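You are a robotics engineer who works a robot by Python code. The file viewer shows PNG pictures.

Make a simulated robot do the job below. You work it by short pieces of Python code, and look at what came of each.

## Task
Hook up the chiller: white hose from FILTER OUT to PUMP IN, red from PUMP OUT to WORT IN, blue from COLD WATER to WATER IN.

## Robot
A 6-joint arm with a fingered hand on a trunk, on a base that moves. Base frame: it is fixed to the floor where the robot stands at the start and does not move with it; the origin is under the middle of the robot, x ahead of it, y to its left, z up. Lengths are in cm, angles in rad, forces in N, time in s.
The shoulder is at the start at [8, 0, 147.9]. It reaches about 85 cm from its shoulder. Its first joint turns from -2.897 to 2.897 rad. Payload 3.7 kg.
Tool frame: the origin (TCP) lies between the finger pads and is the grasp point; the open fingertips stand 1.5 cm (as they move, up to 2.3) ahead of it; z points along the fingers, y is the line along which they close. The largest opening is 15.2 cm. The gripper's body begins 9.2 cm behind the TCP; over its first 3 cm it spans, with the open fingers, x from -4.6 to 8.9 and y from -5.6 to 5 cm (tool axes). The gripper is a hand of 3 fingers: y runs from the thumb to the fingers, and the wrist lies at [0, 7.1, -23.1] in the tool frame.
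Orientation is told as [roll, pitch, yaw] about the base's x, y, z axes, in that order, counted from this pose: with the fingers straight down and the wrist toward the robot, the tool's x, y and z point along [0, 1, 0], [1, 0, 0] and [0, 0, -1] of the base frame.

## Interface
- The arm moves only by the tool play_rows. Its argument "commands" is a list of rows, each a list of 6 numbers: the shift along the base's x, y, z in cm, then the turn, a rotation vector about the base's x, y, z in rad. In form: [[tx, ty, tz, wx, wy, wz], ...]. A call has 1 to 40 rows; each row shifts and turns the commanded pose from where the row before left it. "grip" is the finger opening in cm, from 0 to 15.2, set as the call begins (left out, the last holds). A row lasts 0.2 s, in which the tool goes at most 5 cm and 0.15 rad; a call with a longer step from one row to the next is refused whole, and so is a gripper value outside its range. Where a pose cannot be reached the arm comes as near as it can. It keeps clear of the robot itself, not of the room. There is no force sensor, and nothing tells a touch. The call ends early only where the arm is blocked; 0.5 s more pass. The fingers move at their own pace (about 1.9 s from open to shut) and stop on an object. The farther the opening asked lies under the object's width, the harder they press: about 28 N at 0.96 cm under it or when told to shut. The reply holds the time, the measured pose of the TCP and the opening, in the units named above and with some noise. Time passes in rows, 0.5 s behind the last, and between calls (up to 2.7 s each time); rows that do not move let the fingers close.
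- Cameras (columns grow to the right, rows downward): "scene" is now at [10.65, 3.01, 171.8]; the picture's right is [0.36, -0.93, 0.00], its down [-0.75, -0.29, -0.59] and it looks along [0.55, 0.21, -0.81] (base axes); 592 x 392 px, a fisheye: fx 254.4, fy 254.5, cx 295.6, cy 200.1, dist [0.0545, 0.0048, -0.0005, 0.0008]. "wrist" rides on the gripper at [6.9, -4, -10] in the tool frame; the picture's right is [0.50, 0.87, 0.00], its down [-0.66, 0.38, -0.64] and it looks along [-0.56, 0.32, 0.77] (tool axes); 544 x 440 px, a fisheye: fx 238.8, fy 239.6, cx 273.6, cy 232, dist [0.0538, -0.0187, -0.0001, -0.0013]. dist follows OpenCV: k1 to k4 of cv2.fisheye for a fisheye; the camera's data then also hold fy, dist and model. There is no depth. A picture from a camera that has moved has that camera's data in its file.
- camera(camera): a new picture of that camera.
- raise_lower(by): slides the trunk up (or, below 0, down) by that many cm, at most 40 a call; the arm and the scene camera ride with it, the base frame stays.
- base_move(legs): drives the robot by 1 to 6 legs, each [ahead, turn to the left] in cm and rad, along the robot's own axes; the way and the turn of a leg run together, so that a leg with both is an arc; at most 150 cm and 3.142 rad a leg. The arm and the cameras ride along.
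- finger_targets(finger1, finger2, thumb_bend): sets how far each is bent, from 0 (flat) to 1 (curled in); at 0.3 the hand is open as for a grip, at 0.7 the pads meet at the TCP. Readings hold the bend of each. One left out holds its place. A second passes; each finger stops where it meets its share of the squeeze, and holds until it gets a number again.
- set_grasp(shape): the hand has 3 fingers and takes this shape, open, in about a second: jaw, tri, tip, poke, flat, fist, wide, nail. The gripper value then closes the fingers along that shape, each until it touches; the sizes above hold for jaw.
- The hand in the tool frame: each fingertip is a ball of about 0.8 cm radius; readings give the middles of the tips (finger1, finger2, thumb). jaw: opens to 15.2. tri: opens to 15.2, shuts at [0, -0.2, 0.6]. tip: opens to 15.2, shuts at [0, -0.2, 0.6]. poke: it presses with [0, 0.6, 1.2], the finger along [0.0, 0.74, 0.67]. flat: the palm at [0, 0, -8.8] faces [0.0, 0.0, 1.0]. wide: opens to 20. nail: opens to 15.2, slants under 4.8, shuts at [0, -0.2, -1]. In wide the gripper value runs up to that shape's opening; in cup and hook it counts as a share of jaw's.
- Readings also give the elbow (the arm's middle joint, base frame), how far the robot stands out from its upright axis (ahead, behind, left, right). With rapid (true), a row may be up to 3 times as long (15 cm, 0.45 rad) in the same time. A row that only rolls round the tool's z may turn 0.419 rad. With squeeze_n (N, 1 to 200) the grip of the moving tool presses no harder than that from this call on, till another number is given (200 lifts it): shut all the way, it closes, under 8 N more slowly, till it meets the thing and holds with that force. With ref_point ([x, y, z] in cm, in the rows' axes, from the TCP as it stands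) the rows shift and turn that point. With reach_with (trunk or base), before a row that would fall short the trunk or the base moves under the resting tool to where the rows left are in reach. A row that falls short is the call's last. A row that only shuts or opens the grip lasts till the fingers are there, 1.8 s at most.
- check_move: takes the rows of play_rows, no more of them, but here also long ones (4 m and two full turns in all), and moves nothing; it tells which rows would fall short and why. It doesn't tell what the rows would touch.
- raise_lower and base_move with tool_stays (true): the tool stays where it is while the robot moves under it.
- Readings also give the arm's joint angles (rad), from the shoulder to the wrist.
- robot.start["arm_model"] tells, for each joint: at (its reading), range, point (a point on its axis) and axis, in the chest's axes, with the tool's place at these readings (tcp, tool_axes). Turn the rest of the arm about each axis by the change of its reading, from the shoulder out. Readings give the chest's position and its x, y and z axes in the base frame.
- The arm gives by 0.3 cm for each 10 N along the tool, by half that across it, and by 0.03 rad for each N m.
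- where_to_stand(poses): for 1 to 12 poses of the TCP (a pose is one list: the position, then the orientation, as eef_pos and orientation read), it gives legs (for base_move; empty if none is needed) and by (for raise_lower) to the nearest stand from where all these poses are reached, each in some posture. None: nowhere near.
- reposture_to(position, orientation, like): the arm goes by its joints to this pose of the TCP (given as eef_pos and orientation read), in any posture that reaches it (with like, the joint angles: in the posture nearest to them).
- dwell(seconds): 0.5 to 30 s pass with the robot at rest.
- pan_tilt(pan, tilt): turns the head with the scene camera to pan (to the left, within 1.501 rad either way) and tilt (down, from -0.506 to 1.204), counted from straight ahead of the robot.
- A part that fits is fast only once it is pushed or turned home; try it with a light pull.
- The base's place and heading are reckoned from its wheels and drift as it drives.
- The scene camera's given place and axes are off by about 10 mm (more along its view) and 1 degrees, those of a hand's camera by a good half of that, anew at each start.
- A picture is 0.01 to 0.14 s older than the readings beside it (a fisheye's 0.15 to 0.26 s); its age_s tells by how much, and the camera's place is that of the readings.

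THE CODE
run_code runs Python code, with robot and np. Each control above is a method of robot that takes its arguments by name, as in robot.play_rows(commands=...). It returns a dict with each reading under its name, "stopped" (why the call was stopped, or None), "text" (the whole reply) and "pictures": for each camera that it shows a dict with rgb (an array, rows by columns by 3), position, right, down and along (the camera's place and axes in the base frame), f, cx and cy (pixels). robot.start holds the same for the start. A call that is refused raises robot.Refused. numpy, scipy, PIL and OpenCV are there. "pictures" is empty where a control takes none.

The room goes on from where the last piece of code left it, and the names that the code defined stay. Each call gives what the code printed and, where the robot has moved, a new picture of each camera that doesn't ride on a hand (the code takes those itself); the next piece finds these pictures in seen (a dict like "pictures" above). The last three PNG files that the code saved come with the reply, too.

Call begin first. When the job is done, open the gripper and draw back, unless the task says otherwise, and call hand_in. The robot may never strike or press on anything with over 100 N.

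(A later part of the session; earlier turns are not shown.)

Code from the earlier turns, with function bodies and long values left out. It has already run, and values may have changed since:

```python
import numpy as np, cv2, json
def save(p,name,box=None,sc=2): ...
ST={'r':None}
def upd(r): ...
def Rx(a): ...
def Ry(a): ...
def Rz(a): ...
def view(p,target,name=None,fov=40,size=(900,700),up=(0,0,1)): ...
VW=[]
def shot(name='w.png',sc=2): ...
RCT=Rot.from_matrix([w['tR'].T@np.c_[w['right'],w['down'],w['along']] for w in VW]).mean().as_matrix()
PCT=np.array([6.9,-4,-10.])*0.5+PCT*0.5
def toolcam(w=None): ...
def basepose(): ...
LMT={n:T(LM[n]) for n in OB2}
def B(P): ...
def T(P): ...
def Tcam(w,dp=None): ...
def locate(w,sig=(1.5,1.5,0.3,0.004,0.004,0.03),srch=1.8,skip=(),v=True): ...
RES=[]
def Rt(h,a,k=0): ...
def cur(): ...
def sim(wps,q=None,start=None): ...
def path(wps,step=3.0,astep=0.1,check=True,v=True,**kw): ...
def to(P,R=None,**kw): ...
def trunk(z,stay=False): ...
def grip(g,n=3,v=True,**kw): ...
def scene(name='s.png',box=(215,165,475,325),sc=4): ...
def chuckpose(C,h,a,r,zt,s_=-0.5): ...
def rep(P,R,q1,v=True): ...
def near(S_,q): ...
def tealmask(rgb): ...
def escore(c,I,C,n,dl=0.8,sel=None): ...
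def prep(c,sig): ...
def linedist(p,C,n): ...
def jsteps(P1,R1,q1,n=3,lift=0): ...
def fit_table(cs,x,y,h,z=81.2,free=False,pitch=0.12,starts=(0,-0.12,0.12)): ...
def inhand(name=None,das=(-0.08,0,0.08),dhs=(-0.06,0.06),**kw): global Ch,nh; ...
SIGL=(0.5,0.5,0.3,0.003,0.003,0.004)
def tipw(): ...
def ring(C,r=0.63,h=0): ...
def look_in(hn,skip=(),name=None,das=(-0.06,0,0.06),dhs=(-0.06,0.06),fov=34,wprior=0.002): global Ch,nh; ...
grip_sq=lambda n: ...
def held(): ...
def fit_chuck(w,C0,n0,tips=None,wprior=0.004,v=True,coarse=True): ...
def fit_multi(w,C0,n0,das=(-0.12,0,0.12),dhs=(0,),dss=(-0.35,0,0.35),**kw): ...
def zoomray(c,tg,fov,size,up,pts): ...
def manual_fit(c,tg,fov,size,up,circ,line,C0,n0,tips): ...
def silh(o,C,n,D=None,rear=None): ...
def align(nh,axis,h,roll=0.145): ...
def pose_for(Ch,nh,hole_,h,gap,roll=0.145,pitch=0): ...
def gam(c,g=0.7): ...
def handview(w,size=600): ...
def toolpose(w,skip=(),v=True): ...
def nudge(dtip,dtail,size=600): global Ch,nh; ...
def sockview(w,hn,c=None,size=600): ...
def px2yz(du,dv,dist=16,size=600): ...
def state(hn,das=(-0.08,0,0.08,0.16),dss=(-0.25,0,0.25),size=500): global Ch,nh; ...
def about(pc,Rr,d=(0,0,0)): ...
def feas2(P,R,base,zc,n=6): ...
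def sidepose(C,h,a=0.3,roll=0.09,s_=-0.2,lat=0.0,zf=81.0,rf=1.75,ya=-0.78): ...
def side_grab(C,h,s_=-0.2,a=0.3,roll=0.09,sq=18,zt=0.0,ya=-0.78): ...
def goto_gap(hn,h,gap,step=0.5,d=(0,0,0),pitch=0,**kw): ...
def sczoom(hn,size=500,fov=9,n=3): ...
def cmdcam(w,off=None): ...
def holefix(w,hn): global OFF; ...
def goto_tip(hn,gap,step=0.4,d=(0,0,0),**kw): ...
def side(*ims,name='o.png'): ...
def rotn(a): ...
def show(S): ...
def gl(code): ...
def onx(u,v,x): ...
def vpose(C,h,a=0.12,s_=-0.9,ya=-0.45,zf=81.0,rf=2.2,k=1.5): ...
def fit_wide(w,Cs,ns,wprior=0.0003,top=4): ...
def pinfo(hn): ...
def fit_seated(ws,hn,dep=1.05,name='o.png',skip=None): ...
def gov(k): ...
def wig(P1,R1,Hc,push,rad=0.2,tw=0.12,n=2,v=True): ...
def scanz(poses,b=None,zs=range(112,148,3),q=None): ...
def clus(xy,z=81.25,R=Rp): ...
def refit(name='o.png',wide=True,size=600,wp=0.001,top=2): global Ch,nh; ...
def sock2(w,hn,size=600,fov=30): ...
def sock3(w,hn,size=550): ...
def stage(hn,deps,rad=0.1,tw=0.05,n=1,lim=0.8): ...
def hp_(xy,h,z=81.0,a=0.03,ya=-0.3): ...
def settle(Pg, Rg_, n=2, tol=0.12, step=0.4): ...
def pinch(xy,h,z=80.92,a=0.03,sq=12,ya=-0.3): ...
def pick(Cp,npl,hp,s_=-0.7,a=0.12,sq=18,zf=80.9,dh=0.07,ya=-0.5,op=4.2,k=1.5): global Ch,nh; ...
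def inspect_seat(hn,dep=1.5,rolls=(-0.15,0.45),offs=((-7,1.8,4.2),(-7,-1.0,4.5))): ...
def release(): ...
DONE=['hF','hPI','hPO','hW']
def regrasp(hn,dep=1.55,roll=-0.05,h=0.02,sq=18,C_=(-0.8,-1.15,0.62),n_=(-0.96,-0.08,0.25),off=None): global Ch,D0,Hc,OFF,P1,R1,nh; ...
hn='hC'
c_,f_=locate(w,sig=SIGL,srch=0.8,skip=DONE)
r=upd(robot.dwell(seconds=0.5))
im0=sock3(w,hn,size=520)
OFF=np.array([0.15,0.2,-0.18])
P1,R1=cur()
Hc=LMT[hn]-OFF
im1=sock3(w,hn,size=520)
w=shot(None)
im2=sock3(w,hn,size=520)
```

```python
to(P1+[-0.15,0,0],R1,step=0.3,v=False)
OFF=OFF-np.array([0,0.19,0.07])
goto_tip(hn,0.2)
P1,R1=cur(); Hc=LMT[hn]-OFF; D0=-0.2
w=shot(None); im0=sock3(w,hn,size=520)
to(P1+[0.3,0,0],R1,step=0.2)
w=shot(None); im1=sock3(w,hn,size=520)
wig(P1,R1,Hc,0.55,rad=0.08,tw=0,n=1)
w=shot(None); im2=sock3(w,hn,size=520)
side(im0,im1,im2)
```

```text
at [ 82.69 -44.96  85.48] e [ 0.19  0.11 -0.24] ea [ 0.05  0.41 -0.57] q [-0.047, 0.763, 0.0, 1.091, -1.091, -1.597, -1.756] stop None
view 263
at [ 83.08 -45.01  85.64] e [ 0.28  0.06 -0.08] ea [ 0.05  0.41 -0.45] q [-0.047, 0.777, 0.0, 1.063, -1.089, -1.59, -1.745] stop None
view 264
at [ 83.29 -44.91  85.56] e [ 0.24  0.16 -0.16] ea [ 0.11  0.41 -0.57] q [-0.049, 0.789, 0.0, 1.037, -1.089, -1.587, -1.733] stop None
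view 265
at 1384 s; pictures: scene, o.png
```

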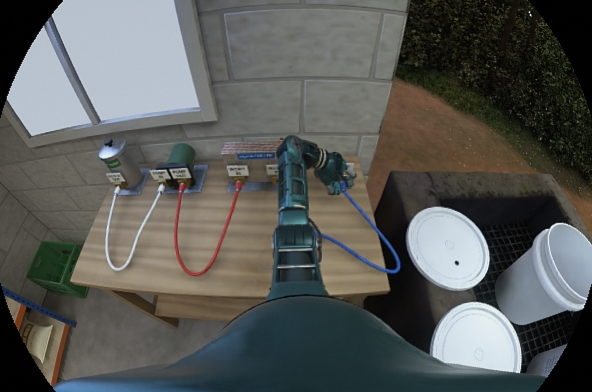

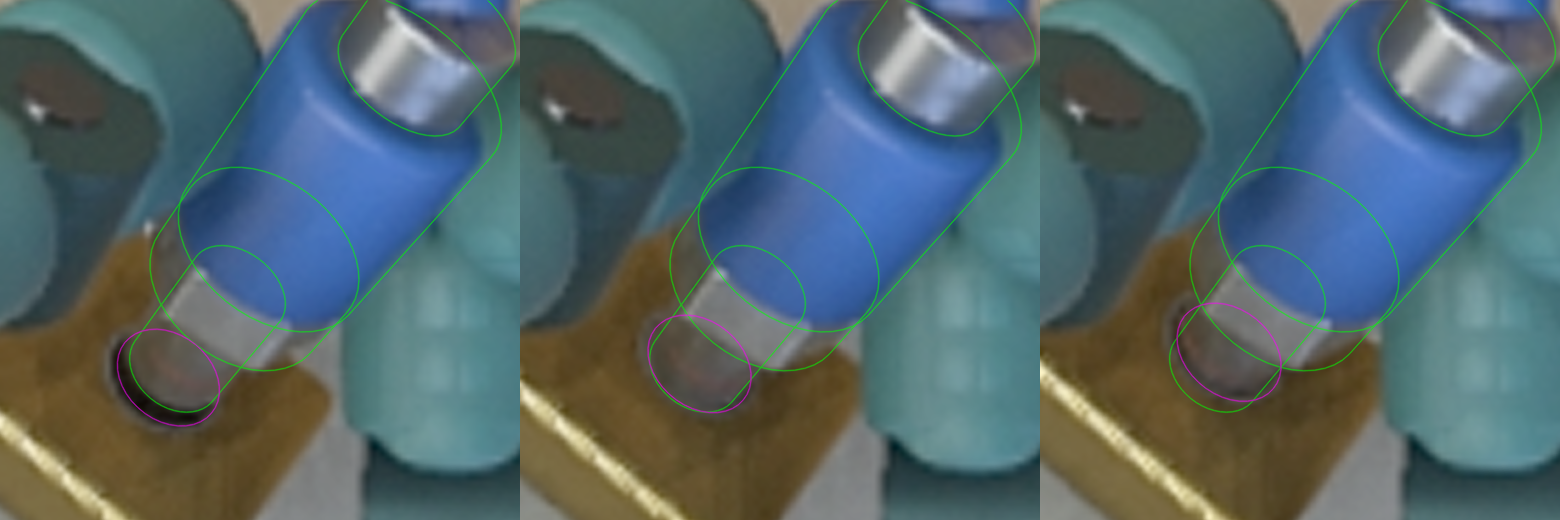

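```python
OFF=np.array([0.22,0.08,-0.18]); D0=-0.17
stage(hn,(0.7,1.15,1.55),rad=0.1,tw=0.05,n=1); print(RES[-1][:3],np.degrees(RES[-1][3:]))
```

```text
view 266
cmd 0.70 give [-0.04  0.13  0.09] -> hand at 0.66 [[0.6, 0.32, 0.38], [-0.5, 0.34, 0.55], [-0.05, -2.82, 0.61]]
view 267
cmd 1.15 give [-0.16  0.01  0.14] -> hand at 0.99 [[0.6, 0.32, 0.38], [-0.5, 0.34, 0.55], [-0.05, -2.82, 0.61]]
view 268
cmd 1.55 give [-0.31  0.14  0.16] -> hand at 1.24 [[0.6, 0.5, 0.31], [-0.5, 0.34, 0.55], [-0.05, -2.82, 0.61]]
[-0.06  0.11 -0.06] [-0.35  0.44 -0.54]
at 1393 s; pictures: scene, o.png
```

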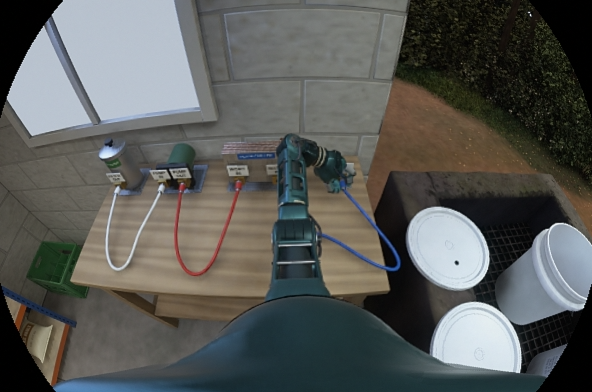

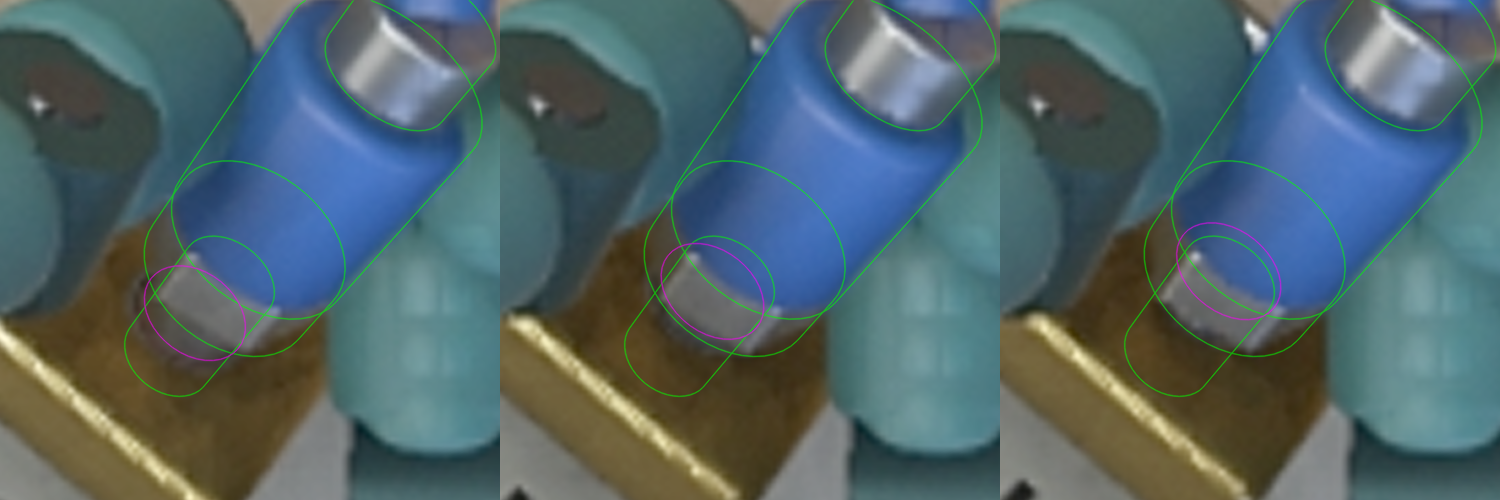

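```python
stage(hn,(1.85,2.1,2.35),rad=0.15,tw=0.07,n=2,lim=0.65); print(RES[-1][:3],np.degrees(RES[-1][3:])); save(VW[-1],'w.png')
```

```text
view 269
cmd 1.85 give [-0.39  0.07  0.03] -> hand at 1.46 [[0.6, 0.5, 0.31], [-0.5, 0.34, 0.55], [0.05, -2.75, 0.62]]
view 270
cmd 2.10 give [-0.31  0.15  0.15] -> hand at 1.79 [[0.6, 0.5, 0.31], [-0.5, 0.34, 0.55], [-0.1, -2.85, 0.6]]
view 271
cmd 2.35 give [-0.51  0.19  0.12] -> hand at 1.84 [[0.6, 0.5, 0.31], [-0.5, 0.34, 0.55], [-0.1, -2.85, 0.6]]
[-0.29  0.2  -0.12] [-0.18  0.56 -0.41]
at 1408 s; pictures: scene, o.png, w.png
```

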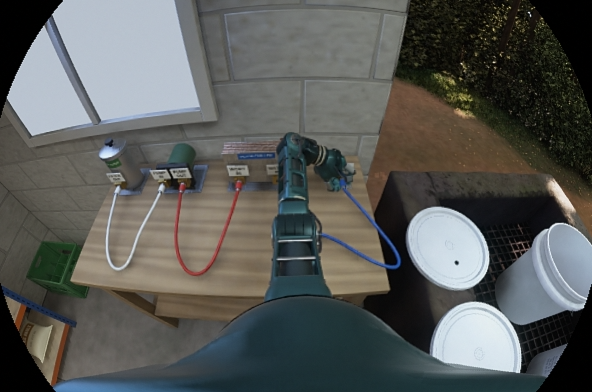

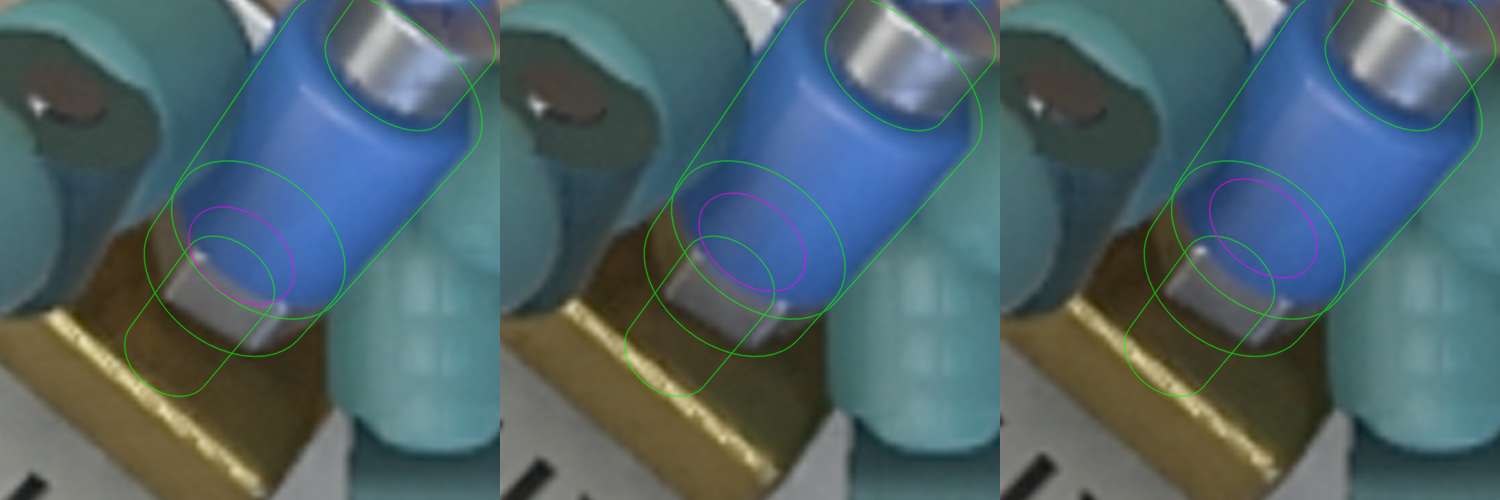

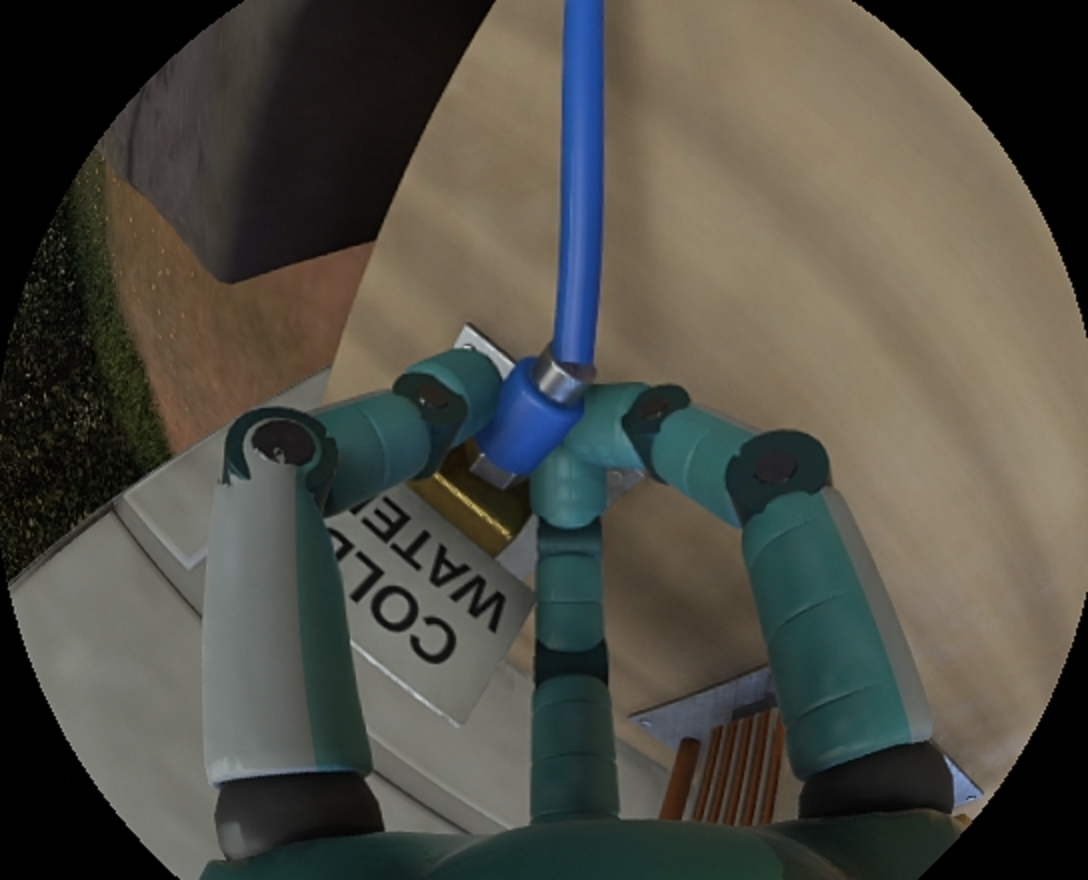

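```python
stage(hn,(1.7,1.45,1.3),rad=0.12,tw=0.06,n=2); print(RES[-1][:3],np.degrees(RES[-1][3:]))
```

```text
view 272
cmd 1.70 give [-0.06 -0.01  0.  ] -> hand at 1.64 [[0.57, 0.29, 0.37], [-0.5, 0.34, 0.55], [-0.1, -2.85, 0.6]]
view 273
cmd 1.45 give [0.12 0.13 0.09] -> hand at 1.57 [[0.57, 0.29, 0.37], [-0.5, 0.34, 0.55], [-0.1, -2.85, 0.6]]
view 274
cmd 1.30 give [0.2  0.03 0.06] -> hand at 1.50 [[0.57, 0.29, 0.37], [-0.5, 0.34, 0.55], [-0.08, -2.98, 0.61]]
[ 0.37  0.03 -0.16] [-0.1   0.03  0.1 ]
at 1422 s; pictures: scene, o.png
```

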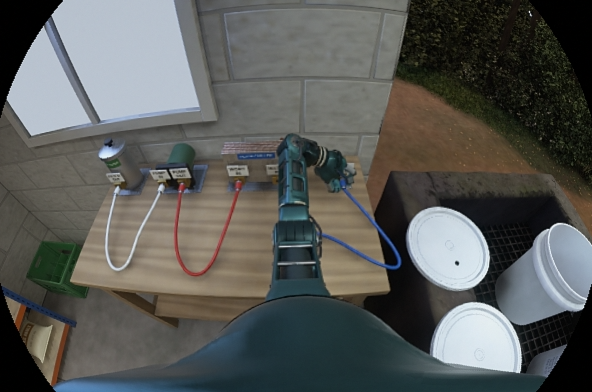

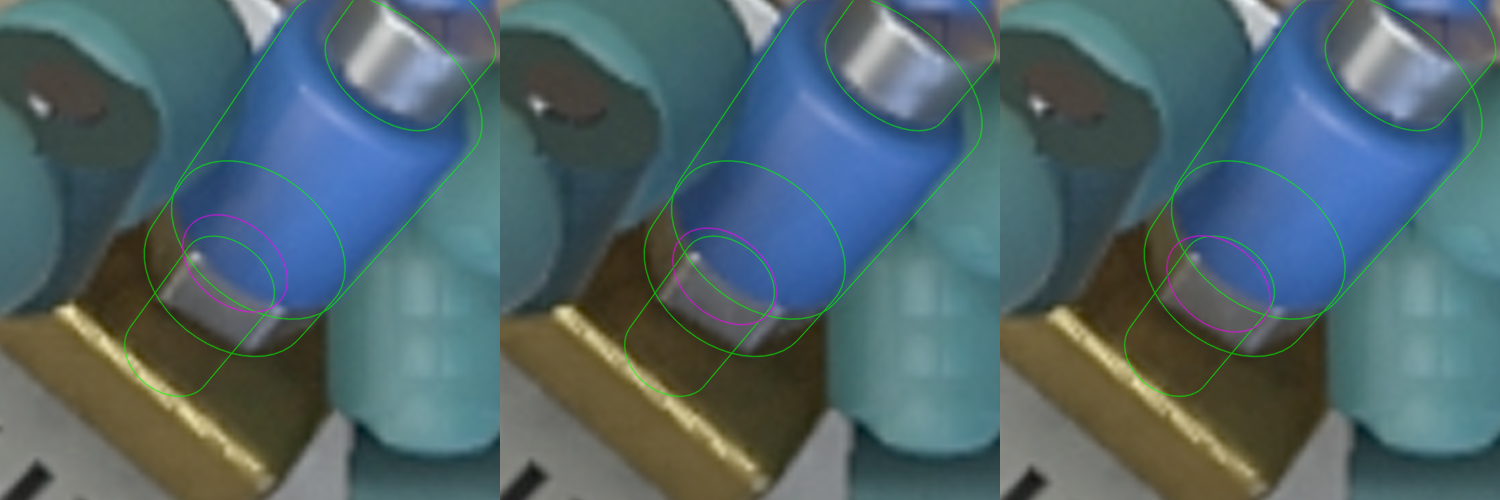

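```python
stage(hn,(2.1,))
to(P1+[1.62-D0,0,0],R1,step=0.3)
release(); DONE.append('hC') if 'hC' not in DONE else None
trunk(130,True)
res=inspect_seat(hn,rolls=(-0.6,0.3),offs=((-6.5,2.8,4.0),(-7,-0.5,4.5)))
s=scene('s.png',(200,150,440,350),5)
```

```text
view 275
cmd 2.10 give [-0.43  0.12  0.02] -> hand at 1.67 [[0.57, 0.29, 0.37], [-0.5, 0.34, 0.55], [-0.01, -2.73, 0.57]]
at [ 84.44 -44.9   85.6 ] e [ 0.14  0.17 -0.12] ea [-0.23  0.24 -0.1 ] q [-0.047, 0.833, 0.0, 0.948, -1.094, -1.557, -1.691] stop None
at [ 81.55 -43.26  88.68] e [ 0.16  0.02 -0.05] ea [ 0.06  0.3  -0.18] q [-0.08, 0.747, 0.0, 1.244, -1.107, -1.682, -1.866] stop None
chest [26.33, -25.78, 129.64] None [ 81.5  -43.28  88.43]
view 276
view 277
locate n 4 rms 0.05 shift [-0.18 -0.16 -0.03] deg [-0.04  0.02  0.05]
locate n 2 rms 0.02 shift [-0.04 -0.17  0.05] deg [ 0.01  0.   -0.01]
hC depth 1.39 yaw -2.1 pitch -0.1 off 0.01 0.01
at 1442 s; pictures: scene, o.png, s.png
```

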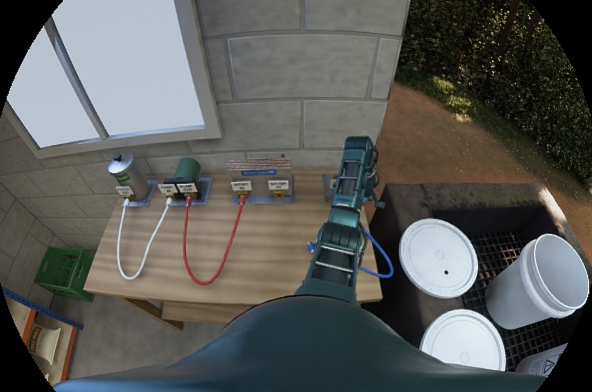

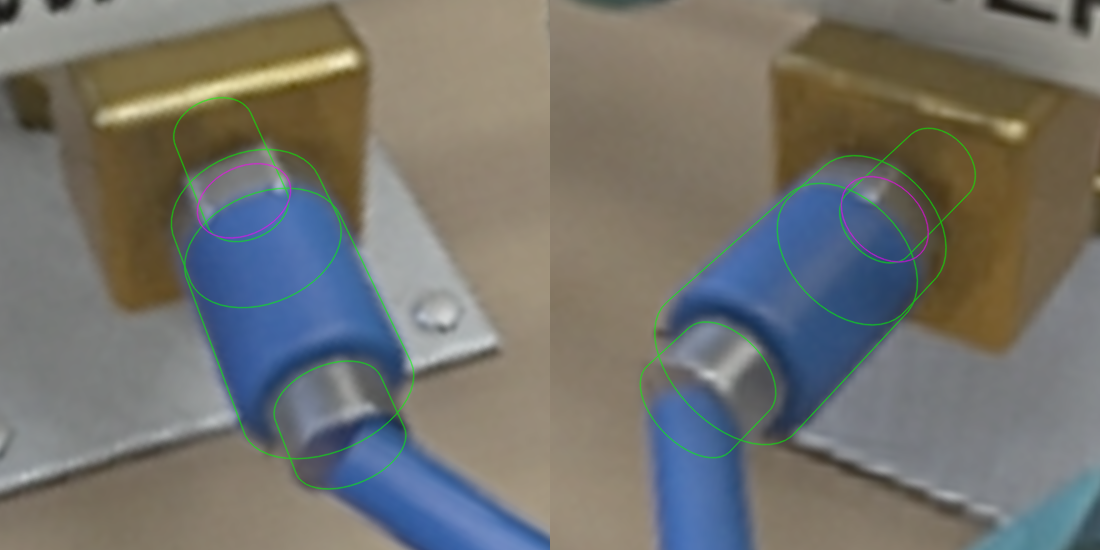

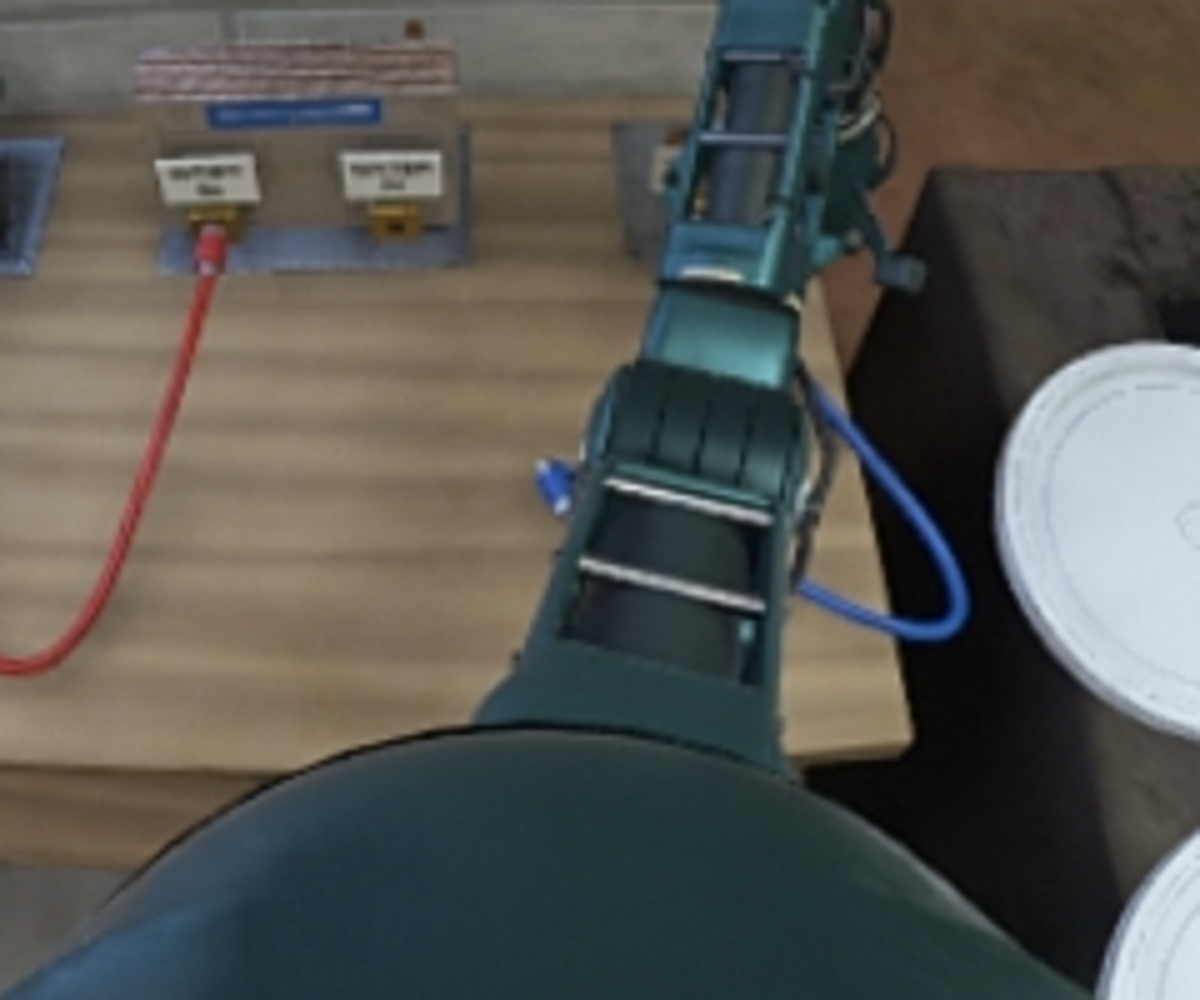

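```python
print(ST['r']['joint angles']); print([j['range'] for j in robot.start['arm_model']['joints']] if 'joints' in robot.start['arm_model'] else robot.start['arm_model'])
Rv=Rz(np.pi/2)@Rt(0,0,1.5); print(Rv.round(2), Rv@PCT)
Pv=np.array([86.0,-46.4,100.0])-Rv@PCT; print(Pv)
p,R=cur()
wps=[(p+[-1,3,3],R),(np.array([78,-40,93.]),Rz(0.8)@Rt(0,0,1.5)),(np.array([78,-39.5,92.]),Rv),(Pv,Rv)]
print(sim(wps))
```

```text
[0.279, 0.82, 0.0, 1.068, -0.367, -1.693, -1.918]
{'at': [-1.2617, 0.41225, 0.0, 1.43414, 0.73007, -1.97851, 1.51704], 'range': [[-2.86234, 2.86234], [-1.15192, 2.16421], [0.0, 0.0], [0.03491, 2.56563], [-2.86234, 2.86234], [-2.00713, 0.95993], [-3.00197, 3.00197]], 'point': [[8.0, -0.02, 9.83], [8.0, -0.02, 0.01], [9.25, 3.89, -9.38], [13.14, 16.07, -29.86], [15.88, 24.65, -30.95], [21.09, 40.97, -26.11], [16.59, 40.97, -31.47]], 'axis': [[0.0, 0.0001, -1.0], [0.9526, -0.3041, -0.0001], [0.0, 0.0, 0.0], [0.9526, -0.3041, -0.0001], [0.2927, 0.9166, 0.2722], [0.765, -0.0537, -0.6418], [-0.6427, 0.0001, -0.7661]], 'slides': [False, False, False, False, False, False, False], 'tcp': [14.02, 40.97, -49.17], 'tool_axes': [[0.0, 1.0, 0.0001], [1.0, 0.0, 0.0001], [0.0001, 0.0001, -1.0]]}
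[[ 0. -1.  0.]
 [-1.  0.  0.]
 [ 0.  0. -1.]] [ 3.94 -6.87  9.97]
[ 82.06 -39.53  90.03]
(array([ 0.05,  0.64,  0.  ,  1.36, -0.1 , -1.3 , -3.  ]), {'maxstep': 0.14, 'err': 8.1, 'margin': 0.0})
at 1442 s; pictures: none, as the robot has not moved
```

```python
Rv=Rz(-np.pi*0.95)@Rt(0,0,1.5); print(Rv@PCT)
Pv=np.array([86.2,-46.4,99.0])-Rv@PCT; print(Pv)
p,R=cur()
wps=[(np.array([76,-47,93.]),Rt(0,0.05,1.5))]+[(np.array([76,-47,93.]),Rz(-a)@Rt(0,0,1.5)) for a in (0.75,1.5,2.25,np.pi*0.95)]+[(Pv,Rv)]
q=None
for k in range(1,len(wps)+1): print(sim(wps[:k]))
```

```text
[6.17 4.97 9.97]
[ 80.03 -51.37  89.03]
(array([ 0.16,  0.68,  0.  ,  1.44, -0.7 , -1.84, -2.03]), {'maxstep': 0.12, 'err': 0.0, 'margin': 0.17})
(array([ 0.18,  1.06,  0.  ,  0.6 , -0.66, -2.01, -1.22]), {'maxstep': 0.13, 'err': 2.85, 'margin': 0.0})
(array([ 0.25,  1.32,  0.  ,  0.03, -0.24, -2.01, -0.38]), {'maxstep': 0.23, 'err': 2.85, 'margin': 0.0})
(array([ 0.34,  1.32,  0.  ,  0.03,  0.22, -2.01,  0.35]), {'maxstep': 0.23, 'err': 2.85, 'margin': 0.0})
(array([ 0.41,  1.31,  0.  ,  0.03,  0.58, -1.81,  0.99]), {'maxstep': 0.23, 'err': 2.98, 'margin': 0.0})
(array([ 0.45,  1.18,  0.  ,  0.24,  0.56, -1.8 ,  0.96]), {'maxstep': 0.23, 'err': 2.98, 'margin': 0.0})
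at 1442 s; pictures: none, as the robot has not moved
```

```python
def handpts(P,R):
    tp=np.array([[0.8,1.5,1.4],[-0.8,1.5,1.4],[0,-2.5,1.4],[3.5,3.5,-2],[-3.5,3.5,-2],[0,-5.8,-2],[4.8,5,-5],[-4.8,5,-5],[0,-6.5,-5],[-4.6,-5.6,-9.2],[-4.6,5,-9.2],[8.9,-5.6,-9.2],[8.9,5,-9.2]])
    return P+tp@R.T
for hh in (0.8,0.95):
  for ro in (-0.3,-0.5):
    Rv=Rx(ro)@Rz(hh)@Rt(0,0,1.5); cam=np.array([85.3,-41.5,99.5]) if ro>-0.4 else np.array([85.3,-40,98])
    Pv=cam-Rv@PCT
    d=LMT['hC']-cam; d/=np.linalg.norm(d)
    wps=[(np.array([77,-44,93.]),Rt(0,0.1,1.5)),(np.array([79,Pv[1],Pv[2]+1.5]),Rv),(Pv,Rv)]
    print(hh,ro,Pv,np.degrees(np.arccos(d@(Rv@RCT[:,2]))),sim(wps))
print(handpts(Pv,Rv).round(1))
```

```text
0.8 -0.3 [ 87.26 -37.11  87.7 ] 41.06565289547983 (array([-0.12,  0.9 ,  0.  ,  0.69, -0.85, -1.18, -2.18]), {'maxstep': 0.24, 'err': 0.0, 'margin': 0.16})
0.8 -0.5 [ 87.26 -38.04  85.57] 37.4349654049781 (array([-0.17,  1.02,  0.  ,  0.24, -1.19, -1.07, -1.85]), {'maxstep': 0.42, 'err': 0.56, 'margin': 0.16})
0.95 -0.3 [ 86.09 -36.92  87.64] 41.82265965624863 (array([-0.11,  0.8 ,  0.  ,  0.91, -0.75, -1.18, -2.42]), {'maxstep': 0.21, 'err': 0.0, 'margin': 0.16})
0.95 -0.5 [ 86.09 -37.86  85.47] 38.19687844548882 (array([-0.17,  0.85,  0.  ,  0.63, -1.04, -1.09, -2.21]), {'maxstep': 0.29, 'err': 0.0, 'margin': 0.16})
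[[ 84.4 -38.3  84.1]
 [ 85.3 -37.2  83.5]
 [ 88.1 -39.8  84.9]
 [ 81.2 -37.6  87.6]
 [ 85.3 -32.6  84.9]
 [ 90.8 -39.9  88.8]
 [ 79.2 -36.3  90.3]
 [ 84.8 -29.5  86.6]
 [ 91.4 -38.8  91.7]
 [ 93.3 -33.   93.3]
 [ 84.7 -27.6  90.4]
 [ 85.5 -42.7  98.6]
 [ 76.8 -37.3  95.6]]
at 1442 s; pictures: none, as the robot has not moved
```

```python
Rv=Rx(-0.3)@Rz(0.95)@Rt(0,0,1.5); cam=np.array([85.3,-41.5,99.5]); Pv=cam-Rv@PCT
to([77,-44,93.],Rt(0,0.1,1.5),step=2); grip(1.0,6,v=False)
path([(np.array([79,Pv[1],Pv[2]+3]),Rv),(Pv+[-2.5,0,1.5],Rv)],step=1.5)
w1=shot('w.png')
to(Pv+[0,0,1.0],Rv,step=0.7); w2=shot('w2.png')
ims=[view(gam(Tcam(w_)),LMT['hC']+[-0.8,0,0],None,fov=22,size=(750,750),up=(1,0,0))[0] for w_ in (w1,w2)]
side(*ims)
```

```text
at [ 77.29 -43.95  92.74] e [ 0.29  0.05 -0.26] ea [ 0.    0.34 -0.06] q [0.101, 0.675, 0.0, 1.435, -0.71, -1.836, -1.951] stop None
at [ 83.73 -36.73  89.1 ] e [ 0.14  0.18 -0.04] ea [-0.34  0.35 -0.34] q [-0.122, 0.716, 0.0, 1.124, -0.726, -1.29, -2.508] stop None
view 278
at [ 86.22 -36.97  88.62] e [ 0.12 -0.05 -0.02] ea [-0.34  0.35 -0.34] q [-0.115, 0.819, 0.0, 0.899, -0.75, -1.196, -2.428] stop None
view 279
at 1452 s; pictures: scene, w.png, w2.png, o.png
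```

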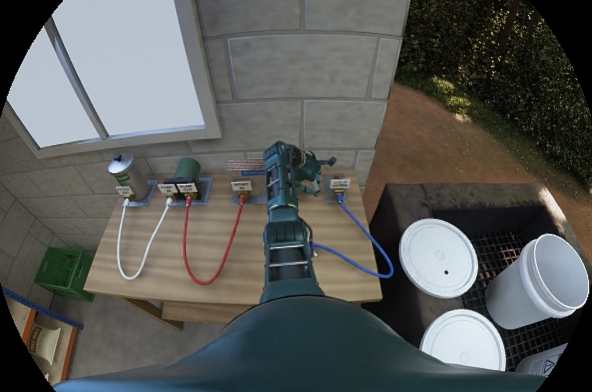

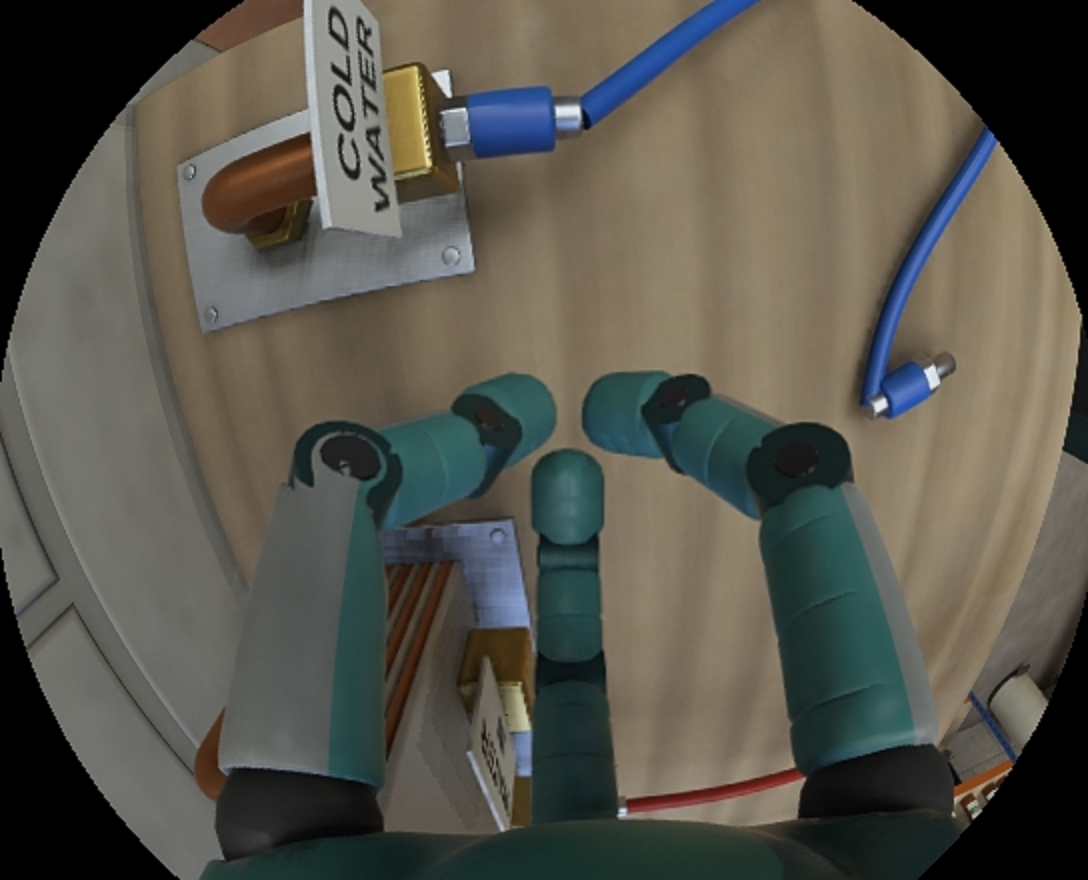

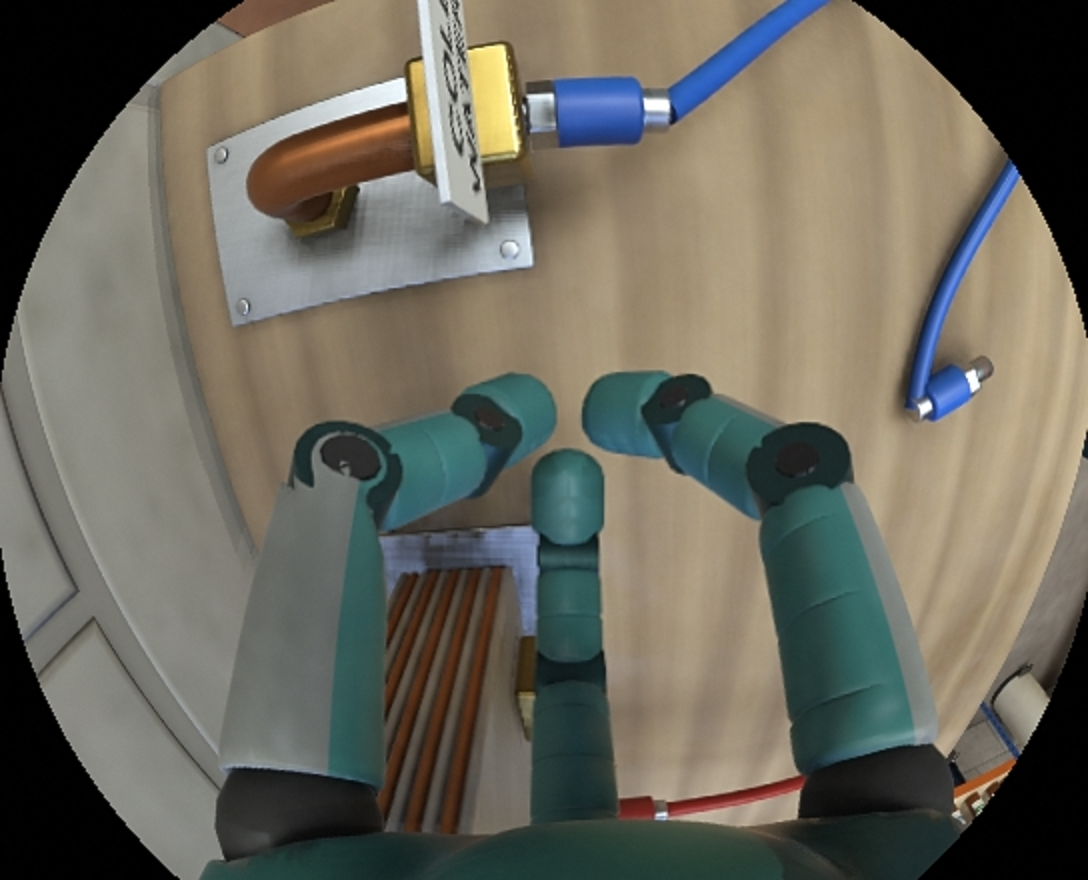

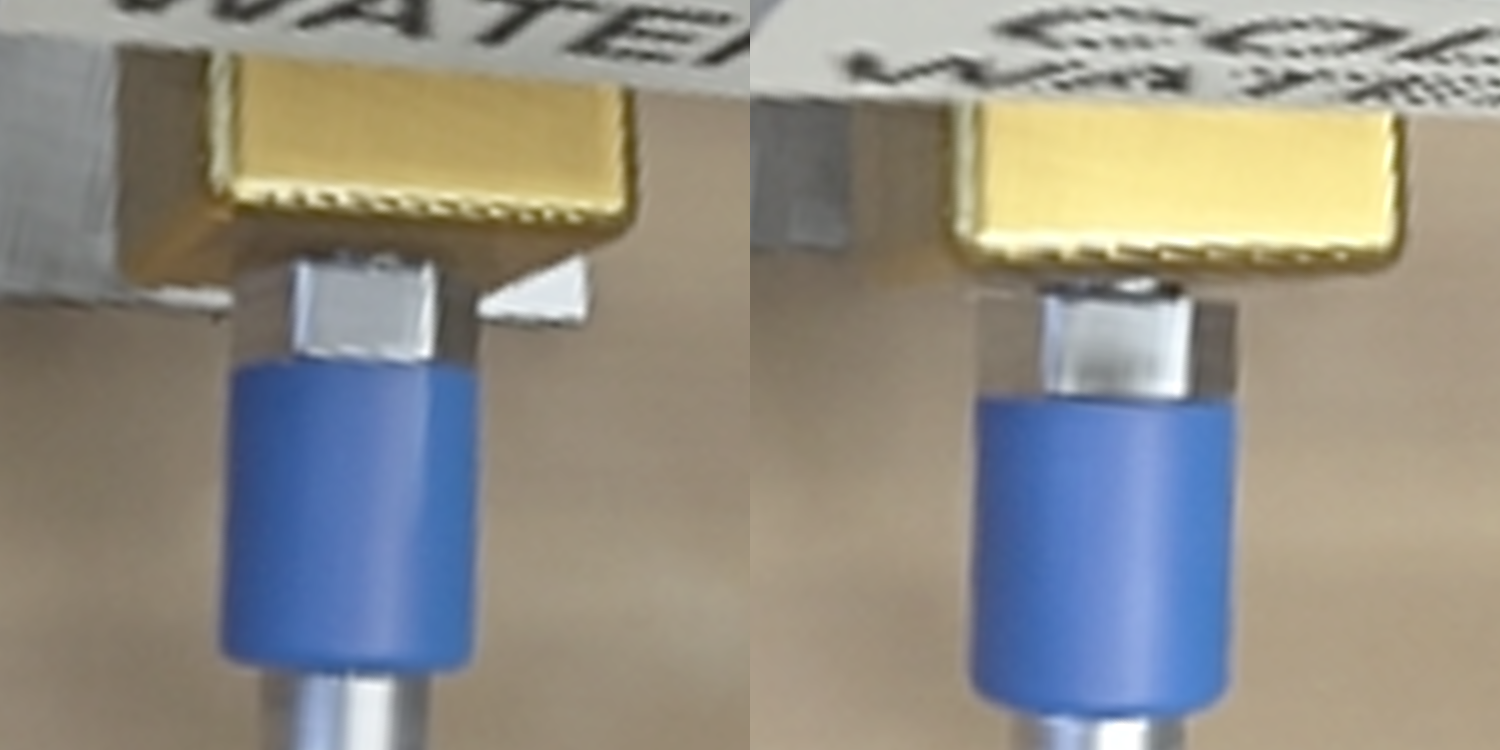

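```python
WC=w2
to(Pv+[-8,0,3],Rv,step=1.5)
Pw=Pv+LMT['hW']-LMT['hC']+[0,0.8,1.5]
wps=[(Pw+[-8,0,2],Rv),(Pw+[-3,0,0.5],Rv),(Pw,Rv)]
print(sim(wps)); scanz([cur()]+wps)
```

```text
at [ 78.37 -37.02  90.59] e [ 0.27 -0.11 -0.05] ea [-0.36  0.23 -0.22] q [-0.129, 0.552, 0.0, 1.492, -0.702, -1.447, -2.639] stop None
(array([-0.67,  1.17,  0.  ,  0.24, -0.92, -1.28, -1.75]), {'maxstep': 0.31, 'err': 6.52, 'margin': 0.2})
112   --   |   --   |   --   |   --  
115   --   |   --   |   --   |   --  
118   --   | q4 0.37 q6 -1.64 q7 -2.0 |   --   |   --  
121   --   |   --   |   --   |   --  
124   --   |   --   |   --   |   --  
127   --   |   --   |   --   |   --  
130   --   |   --   |   --   |   --  
133 q4 1.43 q6 -1.37 q7 -2.6 |   --   |   --   |   --  
136 q4 1.35 q6 -1.30 q7 -2.5 |   --   |   --   |   --  
139 q4 1.25 q6 -1.22 q7 -2.4 |   --   |   --   |   --  
142 q4 1.13 q6 -1.13 q7 -2.3 |   --   |   --   |   --  
145 q4 0.98 q6 -1.04 q7 -2.2 |   --   |   --   |   --
at 1453 s; pictures: scene
```

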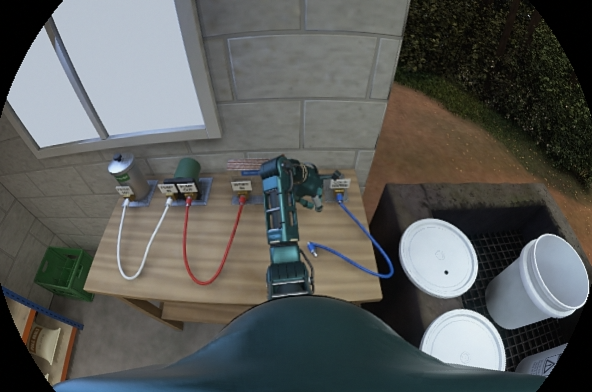

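```python
b=basepose()
for hn_ in ('hW','hC'):
  for hh in (1.3,1.57,1.8,2.1,2.5):
    for zc in (124,130,136,142):
        Rv_=Rz(hh)@Rt(0,0,1.5); P_=LMT[hn_]+[-0.7,0,14.5]-Rv_@PCT
        S=feas2(P_,Rv_,b,zc)
        print(hn_,hh,zc,P_,[list(np.round(s,2)) for s in S if abs(s[4])<1.6][:2].__repr__().replace('np.float64','').replace('(','').replace(')',''))
```

```text
hW 1.3 124 [83.47 -4.18 90.01] []
hW 1.3 130 [83.47 -4.18 90.01] []
hW 1.3 136 [83.47 -4.18 90.01] []
hW 1.3 142 [83.47 -4.18 90.01] []
hW 1.57 124 [81.49 -4.98 90.01] []
hW 1.57 130 [81.49 -4.98 90.01] []
hW 1.57 136 [81.49 -4.98 90.01] []
hW 1.57 142 [81.49 -4.98 90.01] []
hW 1.8 124 [80.03 -6.06 90.01] []
hW 1.8 130 [80.03 -6.06 90.01] []
hW 1.8 136 [80.03 -6.06 90.01] []
hW 1.8 142 [80.03 -6.06 90.01] []
hW 2.1 124 [78.56 -7.91 90.01] []
hW 2.1 130 [78.56 -7.91 90.01] []
hW 2.1 136 [78.56 -7.91 90.01] []
hW 2.1 142 [78.56 -7.91 90.01] [[-0.41, 0.65, 0.0, 0.91, 0.1, -0.87, 2.98]]
hW 2.5 124 [ 77.56 -10.9   90.01] [[-0.31, 0.72, 0.0, 1.47, 0.39, -1.59, 2.64]]
hW 2.5 130 [ 77.56 -10.9   90.01] [[-0.31, 0.65, 0.0, 1.37, 0.39, -1.43, 2.58]]
hW 2.5 136 [ 77.56 -10.9   90.01] [[-0.31, 0.61, 0.0, 1.22, 0.41, -1.25, 2.5]]
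hW 2.5 142 [ 77.56 -10.9   90.01] [[-0.31, 0.6, 0.0, 0.99, 0.45, -1.04, 2.4]]
hC 1.3 124 [ 83.92 -38.7   90.02] []
hC 1.3 130 [ 83.92 -38.7   90.02] []
hC 1.3 136 [ 83.92 -38.7   90.02] []
hC 1.3 142 [ 83.92 -38.7   90.02] []
hC 1.57 124 [ 81.95 -39.5   90.02] [[0.17, 0.72, 0.0, 1.47, 0.11, -1.5, 3.0]]
hC 1.57 130 [ 81.95 -39.5   90.02] [[0.17, 0.65, 0.0, 1.37, 0.11, -1.33, 2.98]]
hC 1.57 136 [ 81.95 -39.5   90.02] [[0.17, 0.61, 0.0, 1.21, 0.12, -1.13, 2.96]]
hC 1.57 142 [ 81.95 -39.5   90.02] [[0.17, 0.61, 0.0, 0.99, 0.14, -0.91, 2.92]]
hC 1.8 124 [ 80.48 -40.58  90.02] [[0.23, 0.7, 0.0, 1.51, 0.29, -1.57, 2.77]]
hC 1.8 130 [ 80.48 -40.58  90.02] [[0.23, 0.63, 0.0, 1.41, 0.3, -1.4, 2.72]]
hC 1.8 136 [ 80.48 -40.58  90.02] [[0.23, 0.58, 0.0, 1.26, 0.31, -1.21, 2.66]]
hC 1.8 142 [ 80.48 -40.58  90.02] [[0.23, 0.58, 0.0, 1.04, 0.35, -1.0, 2.58]]
hC 2.1 124 [ 79.01 -42.44  90.02] [[0.31, 0.71, 0.0, 1.48, 0.5, -1.68, 2.49]]
hC 2.1 130 [ 79.01 -42.44  90.02] [[0.31, 0.64, 0.0, 1.39, 0.5, -1.52, 2.41]]
hC 2.1 136 [ 79.01 -42.44  90.02] [[0.31, 0.6, 0.0, 1.24, 0.51, -1.35, 2.31]]
hC 2.1 142 [ 79.01 -42.44  90.02] [[0.31, 0.59, 0.0, 1.01, 0.55, -1.16, 2.19]]
hC 2.5 124 [ 78.01 -45.42  90.02] [[0.4, 0.79, 0.0, 1.33, 0.71, -1.84, 2.1]]
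hC 2.5 130 [ 78.01 -45.42  90.02] [[0.4, 0.72, 0.0, 1.22, 0.68, -1.71, 1.99]]
hC 2.5 136 [ 78.01 -45.42  90.02] [[0.4, 0.69, 0.0, 1.05, 0.67, -1.56, 1.86]]
hC 2.5 142 [ 78.01 -45.42  90.02] [[0.4, 0.72, 0.0, 0.78, 0.69, -1.36, 1.71]]
at 1453 s; pictures: none, as the robot has not moved
```

```python
to([72,-33,93],Rz(0.8)@Rt(0,0,1.5),step=2)
trunk(145,True)
for Pm in ([70,-30,92.],[66,-30,92.],[72,-30,92.],[70,-30,90.]):
    wps=[(np.array(Pm),Rz(a)@Rt(0,0,1.5)) for a in np.linspace(0.8,-3.78,9)]
    print(Pm,sim(wps))
```

```text
at [ 72.24 -33.01  93.02] e [ 0.24 -0.01  0.02] ea [-0.49  0.15 -0.  ] q [-0.098, 0.468, 0.0, 1.848, -0.52, -1.778, -2.552] stop None
chest [26.17, -25.84, 145.12] None [ 72.25 -32.99  92.94]
[70, -30, 92.0] (array([ 0.1 ,  0.27,  0.  ,  1.5 ,  0.6 , -1.41,  2.1 ]), {'maxstep': 0.07, 'err': 1.71, 'margin': 0.0})
[66, -30, 92.0] (array([ 0.11,  0.16,  0.  ,  1.66,  0.6 , -1.46,  2.11]), {'maxstep': 0.09, 'err': 4.47, 'margin': 0.0})
[72, -30, 92.0] (array([ 0.09,  0.34,  0.  ,  1.4 ,  0.6 , -1.38,  2.08]), {'maxstep': 0.07, 'err': 0.3, 'margin': 0.0})
[70, -30, 90.0] (array([ 0.1 ,  0.27,  0.  ,  1.42,  0.61, -1.35,  2.05]), {'maxstep': 0.07, 'err': 0.52, 'margin': 0.0})
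at 1458 s; pictures: scene
```

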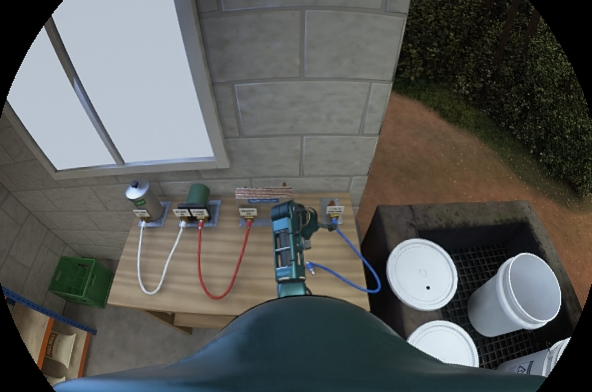

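```python
wps=[(np.array([73,-30,92.]),Ry(-0.18)@Rz(a)@Rt(0,0,1.5)) for a in np.linspace(0.8,-3.78,9)]
print(sim(wps))
path(wps,step=2,astep=0.13)
trunk(134,True)
Rtop=Rz(2.5)@Rt(0,0,1.5)
def topview(hn_,dx=-0.9,dz=14.5,dy=0,R_=None,size=750):
    R_=Rtop if R_ is None else R_
    P_=LMT[hn_]+[dx,dy,dz]-R_@PCT
    to(P_,R_,step=2); w_=shot(None)
    return w_,view(gam(Tcam(w_)),LMT[hn_]+[-0.8,0,0],None,fov=22,size=(size,size),up=(1,0,0))[0]
wW,imW=topview('hW'); save(wW,'w.png')
wC,imC=topview('hC')
side(imW,imC)
```

```text
(array([ 0.1 ,  0.24,  0.  ,  1.5 ,  0.66, -1.24,  1.97]), {'maxstep': 0.11, 'err': 1.36, 'margin': 0.0})
Traceback (most recent call last):
  File "code257", line 3, in <module>
    path(wps,step=2,astep=0.13)
    ~~~~^^^^^^^^^^^^^^^^^^^^^^^
  File "code22", line 19, in path
    if i['err']>0.1 or i['maxstep']>0.6: raise Exception('path bad %s %s'%(q,i))
                                         ^^^^^^^^^^^^^^^^^^^^^^^^^^^^^^^^^^^^^^^
Exception: path bad [ 0.1   0.24  0.    1.5   0.66 -1.24  1.97] {'maxstep': 0.11, 'err': 1.36, 'margin': 0.0}
at 1458 s; pictures: none, as the robot has not moved
```

```python
for Pm in ([73,-30,90.5],[73,-30,92.],[75,-30,91.]):
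  for ly in (0.05,0,-0.08):
    for lx in (0,0.15,0.3):
        wps=[(np.array(Pm),Rx(lx)@Ry(ly)@Rz(a)@Rt(0,0,1.5)) for a in np.linspace(0.8,-3.78,9)]
        print(Pm,ly,lx,sim(wps)[1])
```

```text
[73, -30, 90.5] 0.05 0 {'maxstep': 0.16, 'err': 5.92, 'margin': 0.0}
[73, -30, 90.5] 0.05 0.15 {'maxstep': 0.14, 'err': 4.95, 'margin': 0.0}
[73, -30, 90.5] 0.05 0.3 {'maxstep': 0.17, 'err': 3.62, 'margin': 0.0}
[73, -30, 90.5] 0 0 {'maxstep': 0.11, 'err': 6.68, 'margin': 0.0}
[73, -30, 90.5] 0 0.15 {'maxstep': 0.16, 'err': 5.67, 'margin': 0.0}
[73, -30, 90.5] 0 0.3 {'maxstep': 0.15, 'err': 4.29, 'margin': 0.0}
[73, -30, 90.5] -0.08 0 {'maxstep': 0.09, 'err': 0.0, 'margin': 0.04}
[73, -30, 90.5] -0.08 0.15 {'maxstep': 0.08, 'err': 0.0, 'margin': 0.05}
[73, -30, 90.5] -0.08 0.3 {'maxstep': 0.1, 'err': 5.29, 'margin': 0.0}
[73, -30, 92.0] 0.05 0 {'maxstep': 0.14, 'err': 6.61, 'margin': 0.0}
[73, -30, 92.0] 0.05 0.15 {'maxstep': 0.13, 'err': 5.66, 'margin': 0.0}
[73, -30, 92.0] 0.05 0.3 {'maxstep': 0.2, 'err': 4.34, 'margin': 0.0}
[73, -30, 92.0] 0 0 {'maxstep': 0.08, 'err': 7.39, 'margin': 0.0}
[73, -30, 92.0] 0 0.15 {'maxstep': 0.12, 'err': 6.39, 'margin': 0.0}
[73, -30, 92.0] 0 0.3 {'maxstep': 0.16, 'err': 5.02, 'margin': 0.0}
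[73, -30, 92.0] -0.08 0 {'maxstep': 0.07, 'err': 0.54, 'margin': 0.0}
[73, -30, 92.0] -0.08 0.15 {'maxstep': 0.07, 'err': 0.45, 'margin': 0.0}
[73, -30, 92.0] -0.08 0.3 {'maxstep': 0.07, 'err': 0.07, 'margin': 0.0}
[75, -30, 91.0] 0.05 0 {'maxstep': 0.16, 'err': 4.79, 'margin': 0.0}
[75, -30, 91.0] 0.05 0.15 {'maxstep': 0.17, 'err': 3.87, 'margin': 0.0}
[75, -30, 91.0] 0.05 0.3 {'maxstep': 0.2, 'err': 3.64, 'margin': 0.0}
[75, -30, 91.0] 0 0 {'maxstep': 0.14, 'err': 5.55, 'margin': 0.0}
[75, -30, 91.0] 0 0.15 {'maxstep': 0.13, 'err': 4.6, 'margin': 0.0}
[75, -30, 91.0] 0 0.3 {'maxstep': 0.17, 'err': 3.28, 'margin': 0.0}
[75, -30, 91.0] -0.08 0 {'maxstep': 0.1, 'err': 6.72, 'margin': 0.0}
[75, -30, 91.0] -0.08 0.15 {'maxstep': 0.15, 'err': 5.7, 'margin': 0.0}
[75, -30, 91.0] -0.08 0.3 {'maxstep': 0.14, 'err': 4.31, 'margin': 0.0}
at 1458 s; pictures: none, as the robot has not moved
```

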